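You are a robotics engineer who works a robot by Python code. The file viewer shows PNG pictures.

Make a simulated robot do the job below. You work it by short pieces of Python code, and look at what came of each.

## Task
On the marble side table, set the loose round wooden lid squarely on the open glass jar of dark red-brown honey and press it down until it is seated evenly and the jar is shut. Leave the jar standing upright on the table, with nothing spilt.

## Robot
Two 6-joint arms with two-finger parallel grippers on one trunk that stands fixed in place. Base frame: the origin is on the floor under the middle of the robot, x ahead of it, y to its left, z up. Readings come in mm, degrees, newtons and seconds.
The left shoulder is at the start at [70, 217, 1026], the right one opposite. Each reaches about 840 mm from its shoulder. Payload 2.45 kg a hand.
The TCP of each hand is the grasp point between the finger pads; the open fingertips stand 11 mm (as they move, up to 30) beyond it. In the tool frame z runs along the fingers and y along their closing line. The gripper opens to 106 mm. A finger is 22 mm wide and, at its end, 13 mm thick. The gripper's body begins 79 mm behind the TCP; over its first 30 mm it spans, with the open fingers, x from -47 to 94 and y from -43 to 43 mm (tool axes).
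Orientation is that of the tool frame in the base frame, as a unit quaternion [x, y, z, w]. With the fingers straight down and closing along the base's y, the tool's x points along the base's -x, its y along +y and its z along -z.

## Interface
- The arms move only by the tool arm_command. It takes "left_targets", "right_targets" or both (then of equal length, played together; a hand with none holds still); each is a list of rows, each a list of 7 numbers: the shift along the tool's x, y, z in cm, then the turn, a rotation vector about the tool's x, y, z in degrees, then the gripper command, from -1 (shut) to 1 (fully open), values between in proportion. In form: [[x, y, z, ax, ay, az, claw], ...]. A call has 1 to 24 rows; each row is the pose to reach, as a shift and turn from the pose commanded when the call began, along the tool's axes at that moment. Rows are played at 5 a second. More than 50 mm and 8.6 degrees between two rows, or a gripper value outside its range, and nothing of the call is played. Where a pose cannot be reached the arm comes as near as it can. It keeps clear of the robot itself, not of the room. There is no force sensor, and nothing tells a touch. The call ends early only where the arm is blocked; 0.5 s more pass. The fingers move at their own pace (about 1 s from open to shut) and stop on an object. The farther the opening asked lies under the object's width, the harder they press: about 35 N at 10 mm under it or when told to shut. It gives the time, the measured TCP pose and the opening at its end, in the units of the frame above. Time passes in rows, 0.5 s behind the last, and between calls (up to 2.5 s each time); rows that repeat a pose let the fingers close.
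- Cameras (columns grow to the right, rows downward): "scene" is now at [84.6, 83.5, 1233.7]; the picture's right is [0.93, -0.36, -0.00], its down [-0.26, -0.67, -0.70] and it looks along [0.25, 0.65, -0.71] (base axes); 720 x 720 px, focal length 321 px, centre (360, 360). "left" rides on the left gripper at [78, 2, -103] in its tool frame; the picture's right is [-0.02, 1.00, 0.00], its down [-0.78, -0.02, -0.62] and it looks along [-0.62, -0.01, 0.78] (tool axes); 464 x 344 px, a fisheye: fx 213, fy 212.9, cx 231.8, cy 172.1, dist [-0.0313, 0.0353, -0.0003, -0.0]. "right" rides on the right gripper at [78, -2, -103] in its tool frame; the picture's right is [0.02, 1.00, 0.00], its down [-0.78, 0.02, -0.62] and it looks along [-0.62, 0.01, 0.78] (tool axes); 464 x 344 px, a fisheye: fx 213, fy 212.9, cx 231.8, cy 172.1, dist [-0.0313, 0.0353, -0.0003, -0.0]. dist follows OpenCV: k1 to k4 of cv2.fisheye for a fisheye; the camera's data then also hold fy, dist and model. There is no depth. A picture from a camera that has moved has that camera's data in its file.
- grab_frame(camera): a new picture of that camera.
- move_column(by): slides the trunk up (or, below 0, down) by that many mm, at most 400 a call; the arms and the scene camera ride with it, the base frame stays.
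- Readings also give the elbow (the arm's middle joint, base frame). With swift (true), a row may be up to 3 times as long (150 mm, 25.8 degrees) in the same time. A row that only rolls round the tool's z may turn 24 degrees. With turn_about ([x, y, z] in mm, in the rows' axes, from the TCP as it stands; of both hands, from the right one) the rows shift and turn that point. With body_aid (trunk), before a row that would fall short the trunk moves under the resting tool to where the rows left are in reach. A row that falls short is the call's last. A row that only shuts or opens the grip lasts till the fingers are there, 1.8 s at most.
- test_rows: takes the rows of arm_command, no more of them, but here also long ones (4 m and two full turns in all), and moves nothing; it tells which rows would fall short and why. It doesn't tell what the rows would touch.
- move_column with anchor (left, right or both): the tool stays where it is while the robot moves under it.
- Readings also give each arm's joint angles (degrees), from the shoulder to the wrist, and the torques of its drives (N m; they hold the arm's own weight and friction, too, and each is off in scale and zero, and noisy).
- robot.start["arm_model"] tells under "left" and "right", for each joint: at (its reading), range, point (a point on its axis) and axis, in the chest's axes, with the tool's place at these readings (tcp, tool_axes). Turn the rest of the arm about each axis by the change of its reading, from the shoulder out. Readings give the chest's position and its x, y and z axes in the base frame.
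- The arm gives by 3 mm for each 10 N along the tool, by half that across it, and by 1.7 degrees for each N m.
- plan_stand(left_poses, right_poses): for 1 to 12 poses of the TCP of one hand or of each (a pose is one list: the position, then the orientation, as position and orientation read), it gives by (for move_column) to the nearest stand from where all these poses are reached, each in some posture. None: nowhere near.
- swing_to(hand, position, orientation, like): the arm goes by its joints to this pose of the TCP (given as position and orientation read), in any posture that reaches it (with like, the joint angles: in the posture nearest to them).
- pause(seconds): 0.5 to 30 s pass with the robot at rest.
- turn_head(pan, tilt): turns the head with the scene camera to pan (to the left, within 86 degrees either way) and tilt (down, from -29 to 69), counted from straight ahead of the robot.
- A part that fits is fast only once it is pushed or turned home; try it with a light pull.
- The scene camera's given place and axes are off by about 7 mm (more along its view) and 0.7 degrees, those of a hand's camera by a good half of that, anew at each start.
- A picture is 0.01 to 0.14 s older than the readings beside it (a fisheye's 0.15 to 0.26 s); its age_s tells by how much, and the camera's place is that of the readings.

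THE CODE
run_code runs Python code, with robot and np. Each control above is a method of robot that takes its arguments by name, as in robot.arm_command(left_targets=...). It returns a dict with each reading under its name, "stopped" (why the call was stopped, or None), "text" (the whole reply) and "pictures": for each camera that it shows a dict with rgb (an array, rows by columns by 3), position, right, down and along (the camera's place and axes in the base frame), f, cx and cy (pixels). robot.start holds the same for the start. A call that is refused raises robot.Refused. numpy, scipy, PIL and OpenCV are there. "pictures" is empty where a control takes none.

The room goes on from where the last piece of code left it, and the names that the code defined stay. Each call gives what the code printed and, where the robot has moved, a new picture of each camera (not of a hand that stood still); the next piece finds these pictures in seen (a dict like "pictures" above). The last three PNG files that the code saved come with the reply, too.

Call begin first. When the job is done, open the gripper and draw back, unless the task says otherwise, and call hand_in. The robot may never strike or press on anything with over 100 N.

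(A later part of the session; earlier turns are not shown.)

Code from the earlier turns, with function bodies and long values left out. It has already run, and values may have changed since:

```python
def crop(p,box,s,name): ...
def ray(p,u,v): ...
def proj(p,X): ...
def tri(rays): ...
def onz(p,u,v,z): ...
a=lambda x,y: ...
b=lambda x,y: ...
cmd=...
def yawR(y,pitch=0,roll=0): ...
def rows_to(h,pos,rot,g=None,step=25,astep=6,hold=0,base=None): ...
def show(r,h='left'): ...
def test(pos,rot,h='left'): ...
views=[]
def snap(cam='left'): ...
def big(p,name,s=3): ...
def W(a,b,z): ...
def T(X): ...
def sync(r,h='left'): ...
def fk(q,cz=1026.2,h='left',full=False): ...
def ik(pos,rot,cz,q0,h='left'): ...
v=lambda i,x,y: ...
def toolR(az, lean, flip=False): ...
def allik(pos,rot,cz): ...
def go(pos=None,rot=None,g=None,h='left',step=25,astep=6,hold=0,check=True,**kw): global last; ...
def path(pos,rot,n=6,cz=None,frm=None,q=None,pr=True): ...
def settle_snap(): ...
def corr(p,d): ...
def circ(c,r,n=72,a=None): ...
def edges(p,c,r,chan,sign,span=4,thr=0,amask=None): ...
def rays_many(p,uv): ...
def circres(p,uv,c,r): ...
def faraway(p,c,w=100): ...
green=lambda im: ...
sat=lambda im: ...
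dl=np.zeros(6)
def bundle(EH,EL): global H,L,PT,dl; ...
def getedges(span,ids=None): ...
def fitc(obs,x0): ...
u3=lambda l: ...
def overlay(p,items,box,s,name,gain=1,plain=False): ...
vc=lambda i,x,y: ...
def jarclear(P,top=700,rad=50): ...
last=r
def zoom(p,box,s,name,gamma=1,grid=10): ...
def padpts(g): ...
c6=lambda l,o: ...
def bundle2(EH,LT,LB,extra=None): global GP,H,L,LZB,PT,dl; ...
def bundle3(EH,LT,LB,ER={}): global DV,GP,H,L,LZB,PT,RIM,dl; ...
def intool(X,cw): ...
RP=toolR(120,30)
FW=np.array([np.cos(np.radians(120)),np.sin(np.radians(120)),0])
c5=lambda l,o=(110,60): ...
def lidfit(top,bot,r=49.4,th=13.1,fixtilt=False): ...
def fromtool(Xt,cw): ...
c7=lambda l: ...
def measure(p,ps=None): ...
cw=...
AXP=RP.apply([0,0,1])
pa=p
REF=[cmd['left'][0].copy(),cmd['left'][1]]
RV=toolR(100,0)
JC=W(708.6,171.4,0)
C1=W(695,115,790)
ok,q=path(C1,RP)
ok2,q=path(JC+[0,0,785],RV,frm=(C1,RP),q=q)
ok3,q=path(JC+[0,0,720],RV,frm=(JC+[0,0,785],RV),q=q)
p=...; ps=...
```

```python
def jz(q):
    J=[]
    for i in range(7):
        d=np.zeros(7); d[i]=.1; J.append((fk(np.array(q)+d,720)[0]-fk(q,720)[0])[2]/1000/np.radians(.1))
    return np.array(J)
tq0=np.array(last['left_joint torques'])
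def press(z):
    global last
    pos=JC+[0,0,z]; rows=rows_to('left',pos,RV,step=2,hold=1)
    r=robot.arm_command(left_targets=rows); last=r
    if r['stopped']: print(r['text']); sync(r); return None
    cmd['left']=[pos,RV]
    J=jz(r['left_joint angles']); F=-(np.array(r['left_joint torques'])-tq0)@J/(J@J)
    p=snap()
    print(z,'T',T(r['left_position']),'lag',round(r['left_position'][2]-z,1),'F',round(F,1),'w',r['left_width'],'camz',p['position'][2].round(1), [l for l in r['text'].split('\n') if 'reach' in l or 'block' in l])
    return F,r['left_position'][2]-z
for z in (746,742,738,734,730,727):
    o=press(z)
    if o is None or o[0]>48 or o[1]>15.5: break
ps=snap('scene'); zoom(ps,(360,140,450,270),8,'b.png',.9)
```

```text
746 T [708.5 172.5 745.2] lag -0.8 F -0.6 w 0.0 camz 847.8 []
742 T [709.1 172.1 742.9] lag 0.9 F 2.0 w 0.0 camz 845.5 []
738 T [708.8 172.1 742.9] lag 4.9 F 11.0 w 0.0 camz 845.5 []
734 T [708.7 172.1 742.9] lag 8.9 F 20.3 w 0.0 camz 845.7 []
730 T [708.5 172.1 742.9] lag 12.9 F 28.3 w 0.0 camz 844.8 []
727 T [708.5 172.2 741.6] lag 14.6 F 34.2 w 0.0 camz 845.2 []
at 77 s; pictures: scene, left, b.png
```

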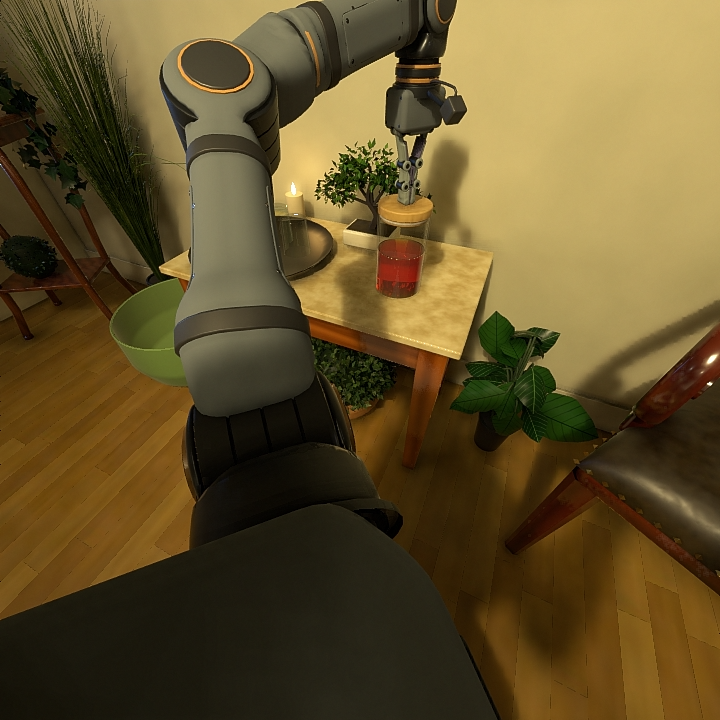

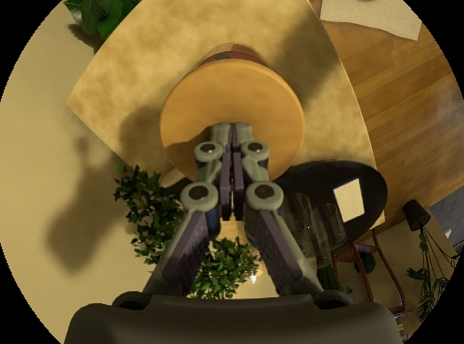

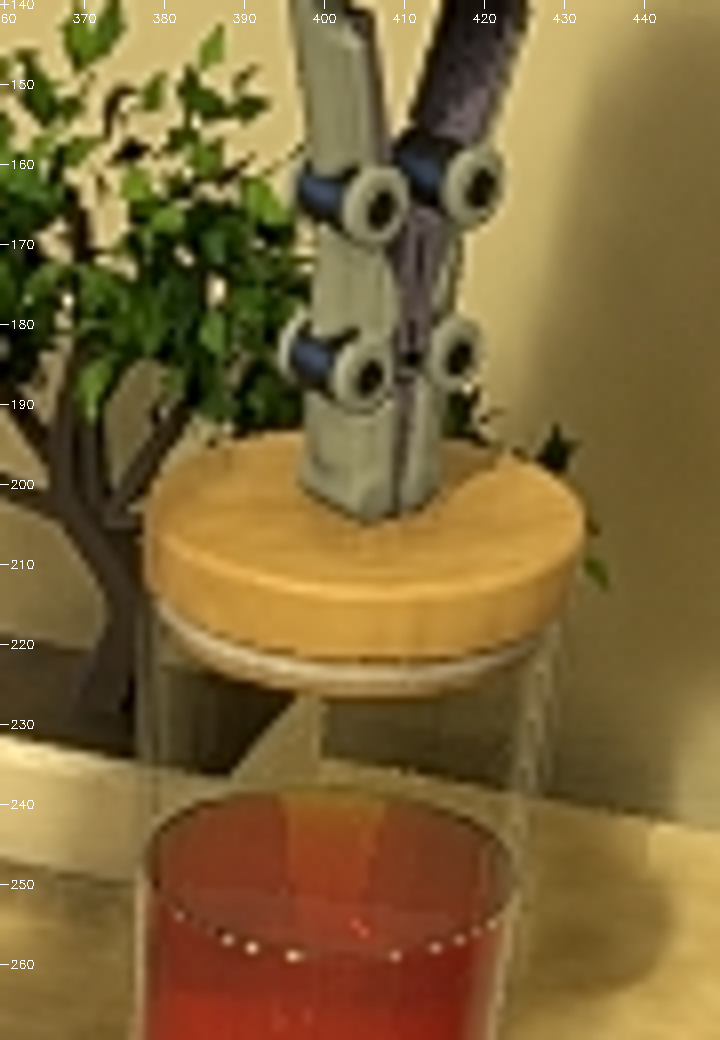

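```python
press(723.5); robot.pause(seconds=.5)
press(730); press(738); press(742); press(750)
go(JC+[0,0,790],RV,step=12)
go(C1,RP,step=15,astep=5); go(g=1.0,hold=5)
go(REF[0],REF[1],step=12); p=settle_snap(); ps=snap('scene')
overlay(corr(p,dl),[],(130,0,340,190),5,'c.png',2)
zoom(ps,(360,170,450,310),8,'b.png',.9)
```

```text
723.5 T [708.1 172.3 741.6] lag 18.1 F 41.3 w 0.0 camz 844.6 []
730 T [708.7 172.3 741.6] lag 11.6 F 27.6 w 0.0 camz 845.8 []
738 T [709.  172.3 741.6] lag 3.6 F 10.4 w 0.0 camz 844.9 []
742 T [708.8 172.3 741.7] lag -0.3 F 2.6 w 0.0 camz 845.0 []
750 T [708.7 172.7 749.3] lag -0.7 F -1.4 w 0.0 camz 854.3 []
t 83.9 stop None pos [379.5, 623.5, 788.7] eul [ 1.001e+02 -1.000e-01  1.000e-01] w 0.0 
  q [-7.3, 128.8, 0.0, 52.2, 126.5, -106.0, 70.3] tq [7.54, 13.26, 1.23, -3.21, 0.28, -0.12, 0.09] elbow [121.8, 450.1, 901.2] chest [1.6, 1.1, 721.3]
  T [709.2 172.5 788.7] err [ 0.6  1.1 -1.3] rot err [ 0.09 -0.07  0.14]
t 85.9 stop None pos [409.0, 573.2, 789.0] eul [116.5  14.7  26.8] w 0.0 
  q [-12.0, 142.1, 0.0, 72.4, 113.9, -101.2, 106.0] tq [10.73, 9.26, 1.2, -4.76, -0.61, -0.19, 0.16] elbow [147.2, 400.6, 944.8] chest [1.9, 0.7, 721.3]
  T [694.5 116.1 789. ] err [-0.5  1.1 -1. ] rot err [0.25 0.24 0.09]
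t 88.0 stop None pos [409.3, 573.6, 788.8] eul [116.5  14.6  26.8] w 106.4 
  q [-12.2, 142.1, 0.0, 72.1, 114.1, -101.2, 105.8] tq [10.25, 9.02, 1.13, -4.87, -0.49, -0.23, 0.11] elbow [149.0, 398.9, 943.9] chest [1.8, 0.8, 721.3]
  T [695.  116.2 788.8] err [ 0.   1.2 -1.2] rot err [ 0.17  0.16 -0.02]
t 89.3 stop None pos [411.5, 567.5, 746.8] eul [116.6  14.6  26.8] w 106.4 
  q [-12.0, 139.1, 0.0, 78.9, 112.1, -98.0, 111.8] tq [10.91, 8.91, 1.16, -4.55, -0.55, -0.24, 0.14] elbow [145.6, 412.6, 932.0] chest [1.8, 0.9, 721.3]
  T [692.3 110.3 746.8] err [-0.4  0.9 -1.5] rot err [0.19 0.14 0.08]
at 90 s; pictures: scene, left, c.png, b.png
```

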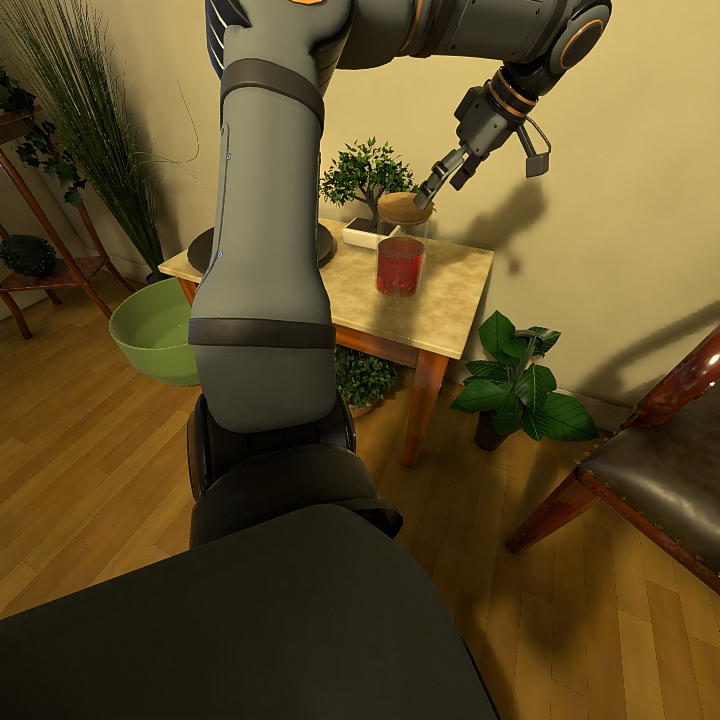

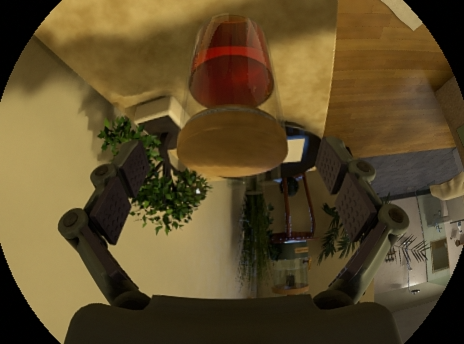

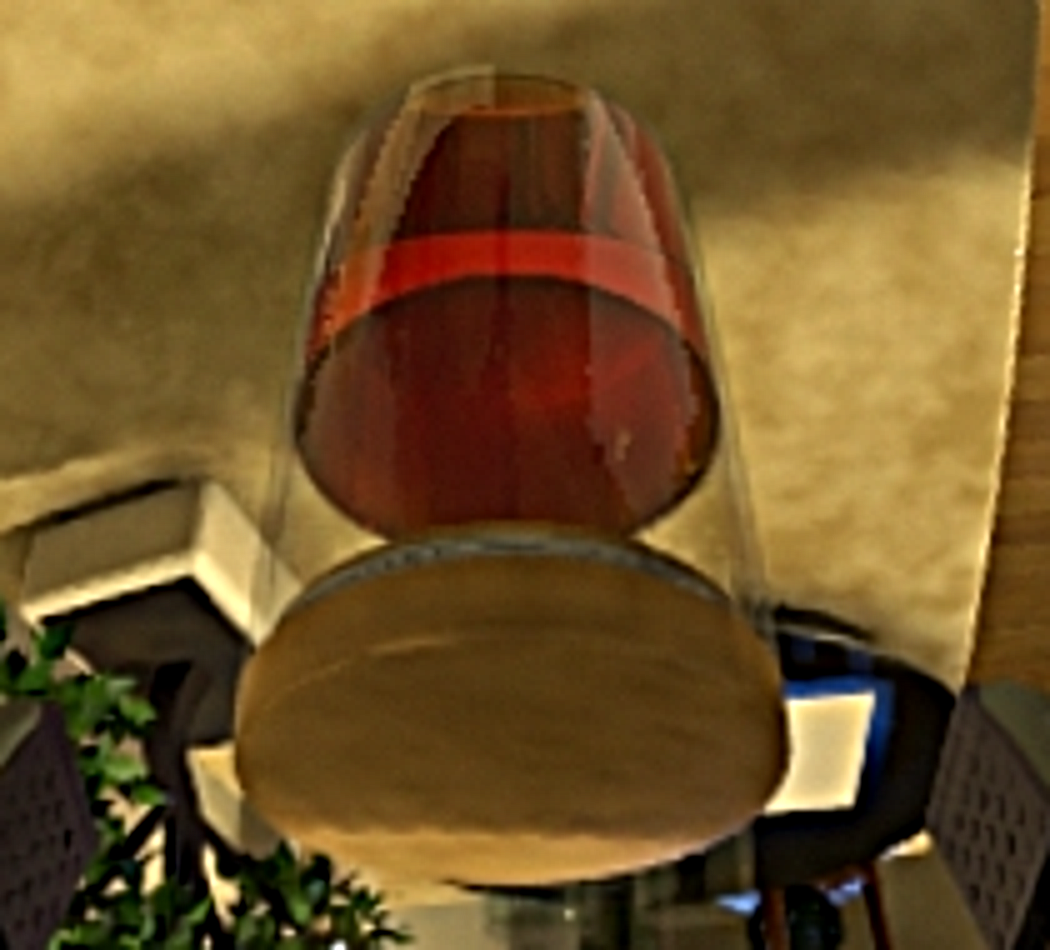

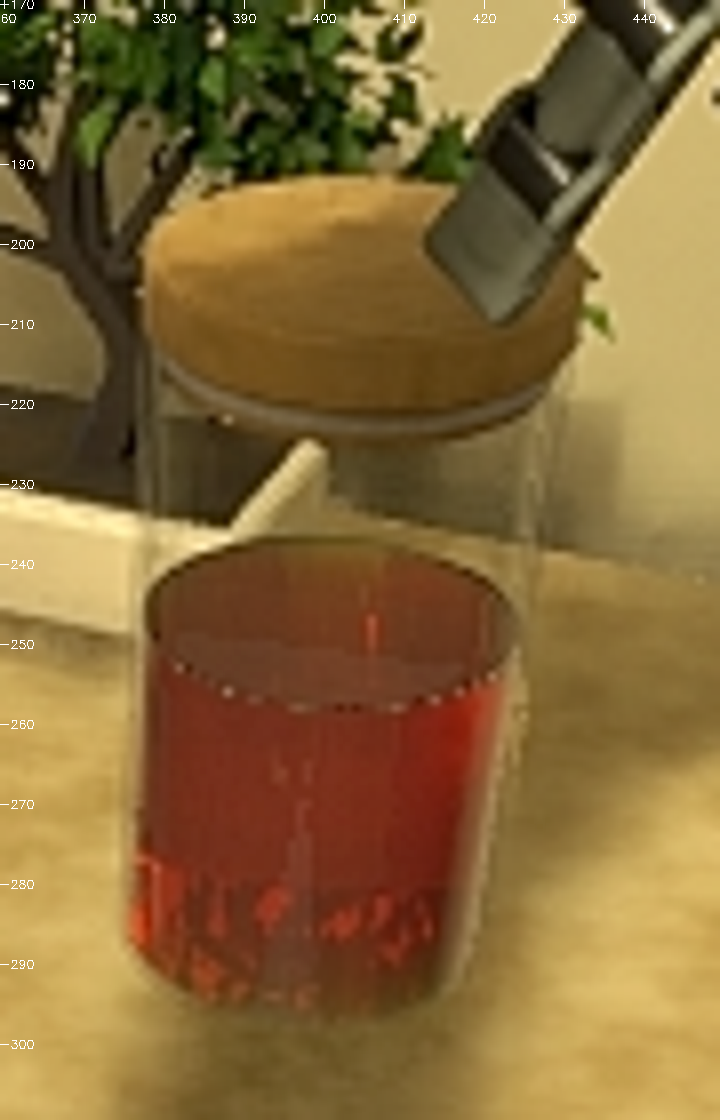

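```python
D1=JC-FW*90+[0,0,745]; D2=JC-FW*90+[0,0,652]; D3=JC-FW*55+[0,0,652]
ok,q=path(D1,RP); ok2,q=path(D2,RP,frm=(D1,RP),q=q); print(ok,ok2)
if ok and ok2:
    go(D1,RP,step=15); go(D2,RP,step=15); p=settle_snap()
    cw=corr(p,dl); print(T(cw['position']))
    zoom(p,(150,190,320,300),7,'a.png',.8)
    overlay(cw,[(circ(np.r_[JC[:2],699.5],49,72),(0,255,255))],(150,190,320,300),7,'b.png',2.5)
```

```text
6 [-15. 143.   0.  79. 117. -96. 113.] 0.0 elb [393. 167. 944.] wr [657. -20. 933.] clr 222.0
   6 [-18. 136.   0.  89. 110. -89. 123.] 0.0 elb [417. 183. 915.] wr [657. -20. 840.] clr 153.0
True True
t 90.6 stop None pos [423.9, 544.5, 743.0] eul [116.5  14.7  26.8] w 106.4 
  q [-14.1, 142.9, 0.0, 79.8, 116.3, -96.5, 113.9] tq [10.78, 8.31, 1.07, -4.85, -0.42, -0.25, 0.14] elbow [158.3, 395.1, 942.9] chest [1.8, 0.7, 721.3]
  T [684.8  85.3 743. ] err [-0.5  0.8 -2. ] rot err [0.25 0.24 0.09]
t 92.4 stop None pos [423.4, 545.3, 651.4] eul [116.5  14.6  26.8] w 106.4 
  q [-17.5, 135.6, 0.0, 89.1, 109.7, -89.1, 123.6] tq [11.42, 8.54, 1.1, -4.2, -0.51, -0.37, 0.16] elbow [164.1, 424.9, 914.5] chest [1.8, 0.9, 721.3]
  T [685.   86.2 651.4] err [-0.3  1.7 -0.6] rot err [ 0.17  0.16 -0.02]
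[656.1 -17.8 697.1]
at 93 s; pictures: scene, left, a.png, b.png
```

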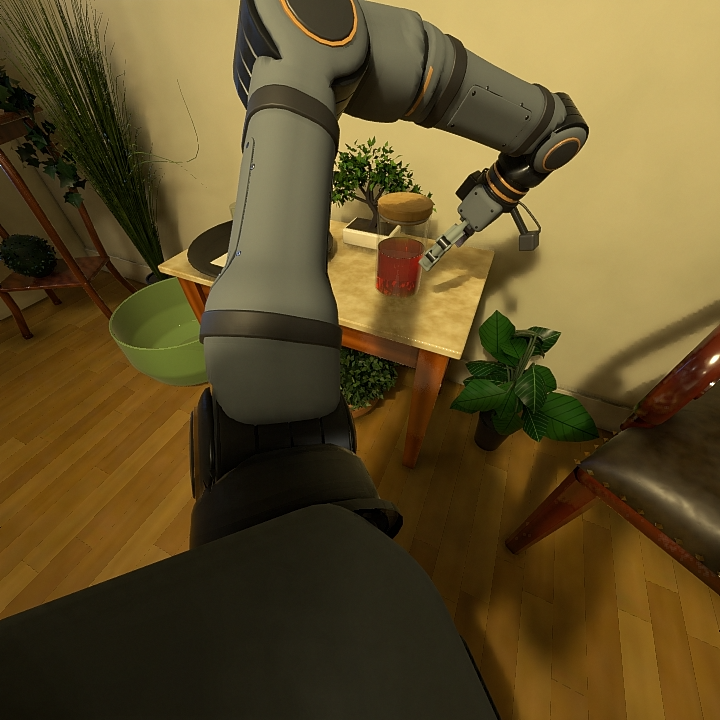

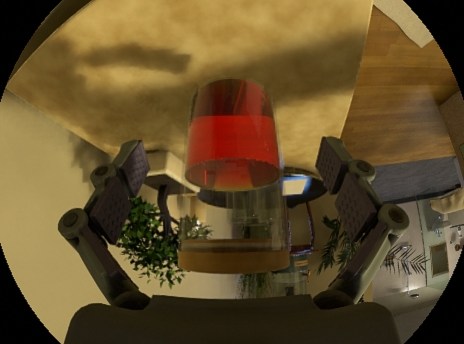

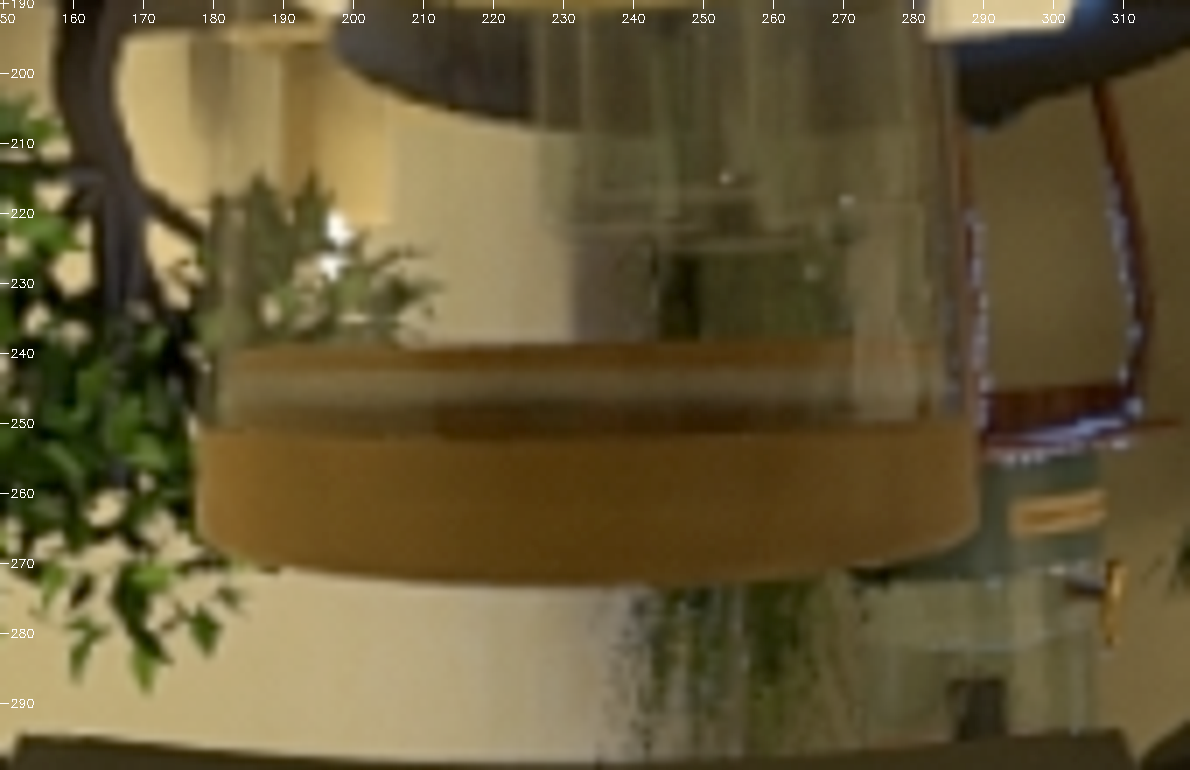

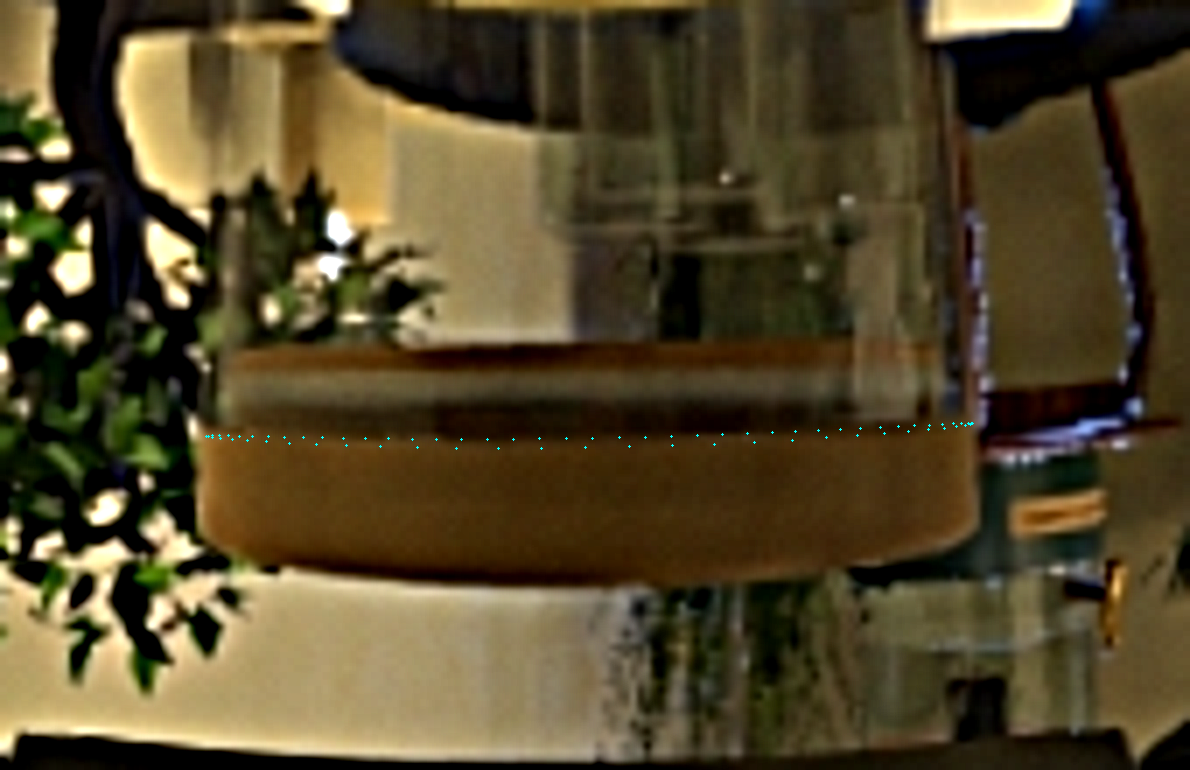

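```python
D4=W(690,40,740); D5=W(700,60,800)
ok,q=path(D4,toolR(100,25)); ok2,q=path(D5,toolR(90,20),frm=(D4,toolR(100,25)),q=q); print(ok,ok2)
go(JC-FW*110+[0,0,690],RP,step=15)
if ok and ok2:
    go(D4,toolR(100,25),step=15); go(D5,toolR(90,20),step=15)
robot.pause(seconds=2); ps=snap('scene'); p=snap()
zoom(ps,(280,120,510,330),5,'a.png',.9,0); big(p,'b.png',2)
```

```text
6 [-13. 145.   0.  83. 121. -86.  98.] 0.0 elb [383. 164. 953.] wr [637. -35. 937.] clr 238.0
   6 [-10. 144.   0.  73. 125. -91.  79.] 0.0 elb [376. 176. 955.] wr [ 647.    8. 1004.] clr 275.0
True True
t 93.9 stop None pos [435.5, 527.7, 689.2] eul [116.5  14.6  26.8] w 106.4 
  q [-17.7, 142.3, 0.0, 85.7, 116.5, -90.5, 120.7] tq [11.92, 8.04, 1.11, -5.34, -0.37, -0.5, 0.09] elbow [168.8, 398.1, 935.2] chest [1.8, 0.6, 721.3]
  T [681.1  65.2 689.2] err [ 1.   0.  -0.8] rot err [ 0.17  0.16 -0.02]
t 95.2 stop None pos [459.7, 516.8, 739.7] eul [99.3  4.3 24.7] w 106.4 
  q [-12.6, 145.2, 0.0, 83.2, 120.8, -86.2, 98.8] tq [10.84, 7.59, 1.12, -5.21, -0.47, -0.07, 0.16] elbow [150.1, 384.5, 952.8] chest [1.9, 0.7, 721.3]
  T [690.5  40.4 739.7] err [ 0.5  0.4 -0.3] rot err [ 0.02 -0.02  0.22]
t 96.6 stop None pos [450.4, 538.1, 798.6] eul [89.7  0.1 19.9] w 106.4 
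  q [-8.9, 144.1, 0.0, 73.1, 124.8, -91.1, 79.0] tq [10.29, 8.09, 1.13, -5.19, -0.36, 0.01, 0.09] elbow [135.3, 389.0, 955.5] chest [1.7, 0.8, 721.3]
  T [699.   62.  798.6] err [-1.   2.  -1.4] rot err [-0.13  0.2  -0.21]
at 99 s; pictures: scene, left, a.png, b.png
```

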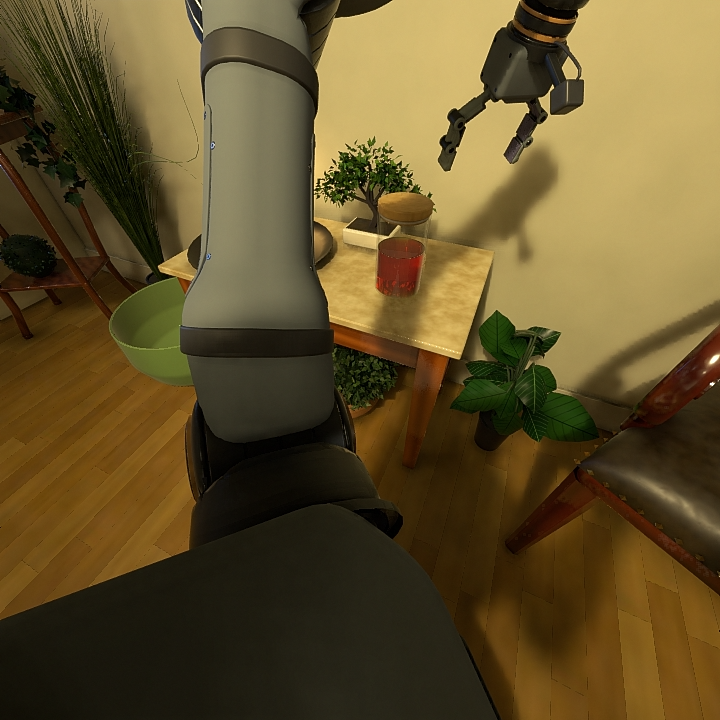

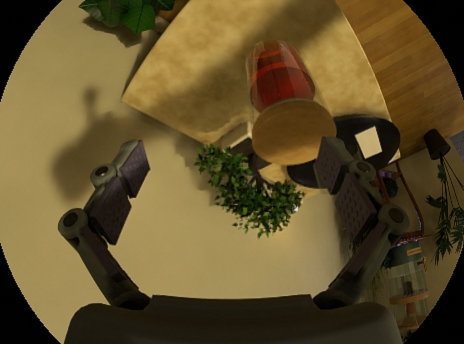

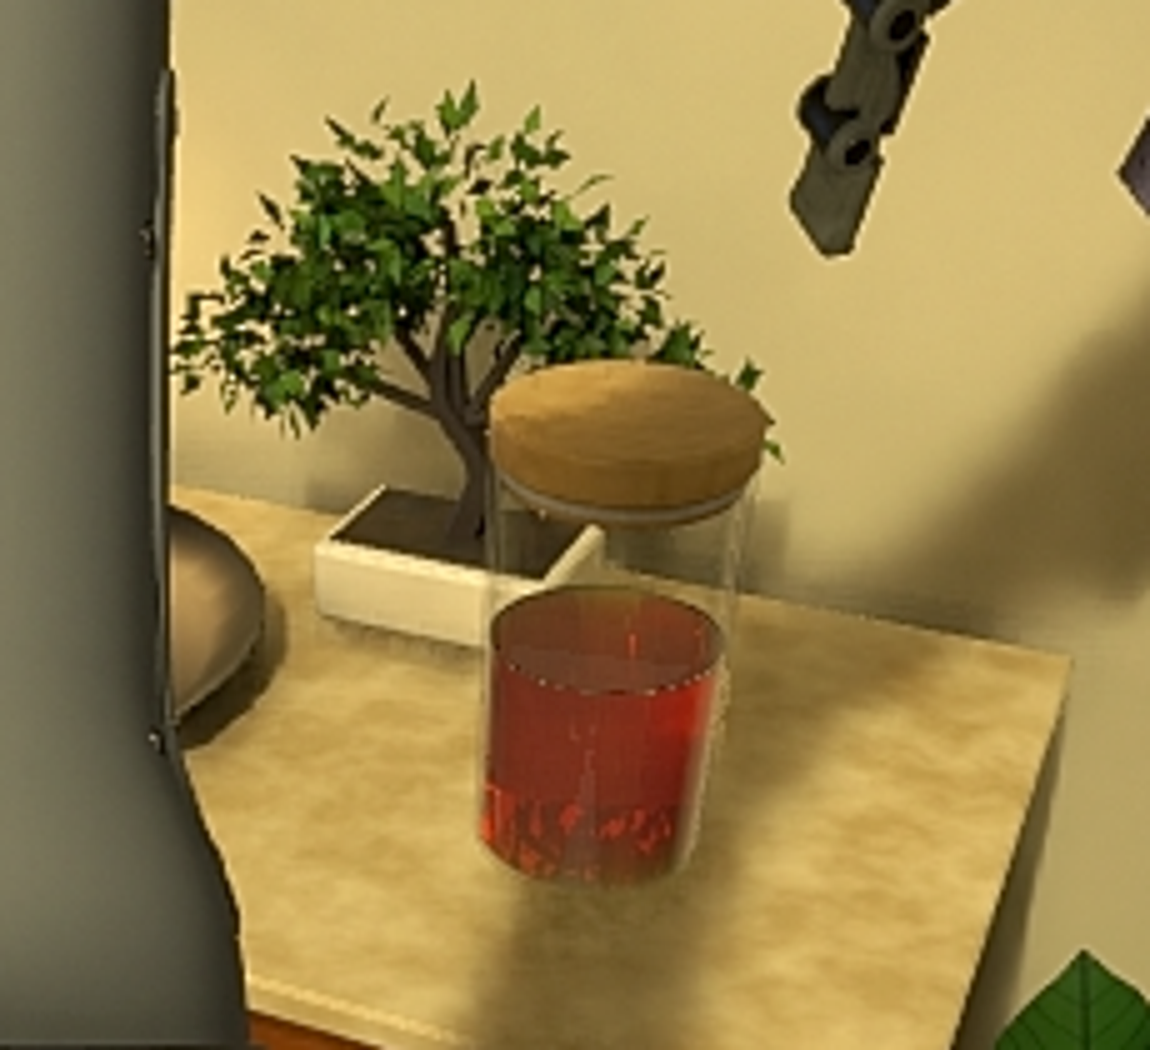

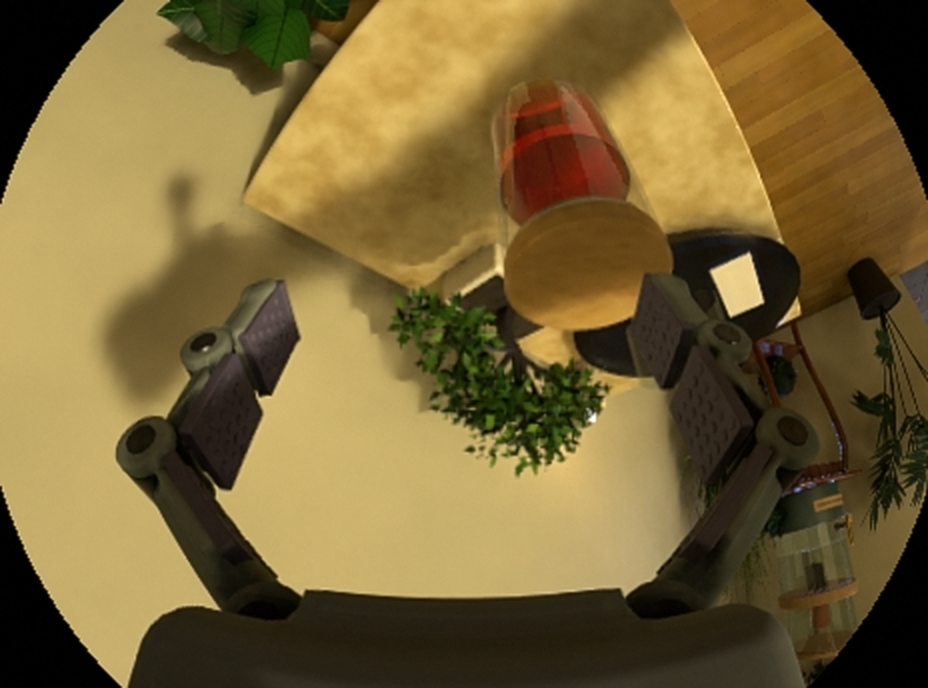

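Request:
hand_in()

```text
Handed in.
```

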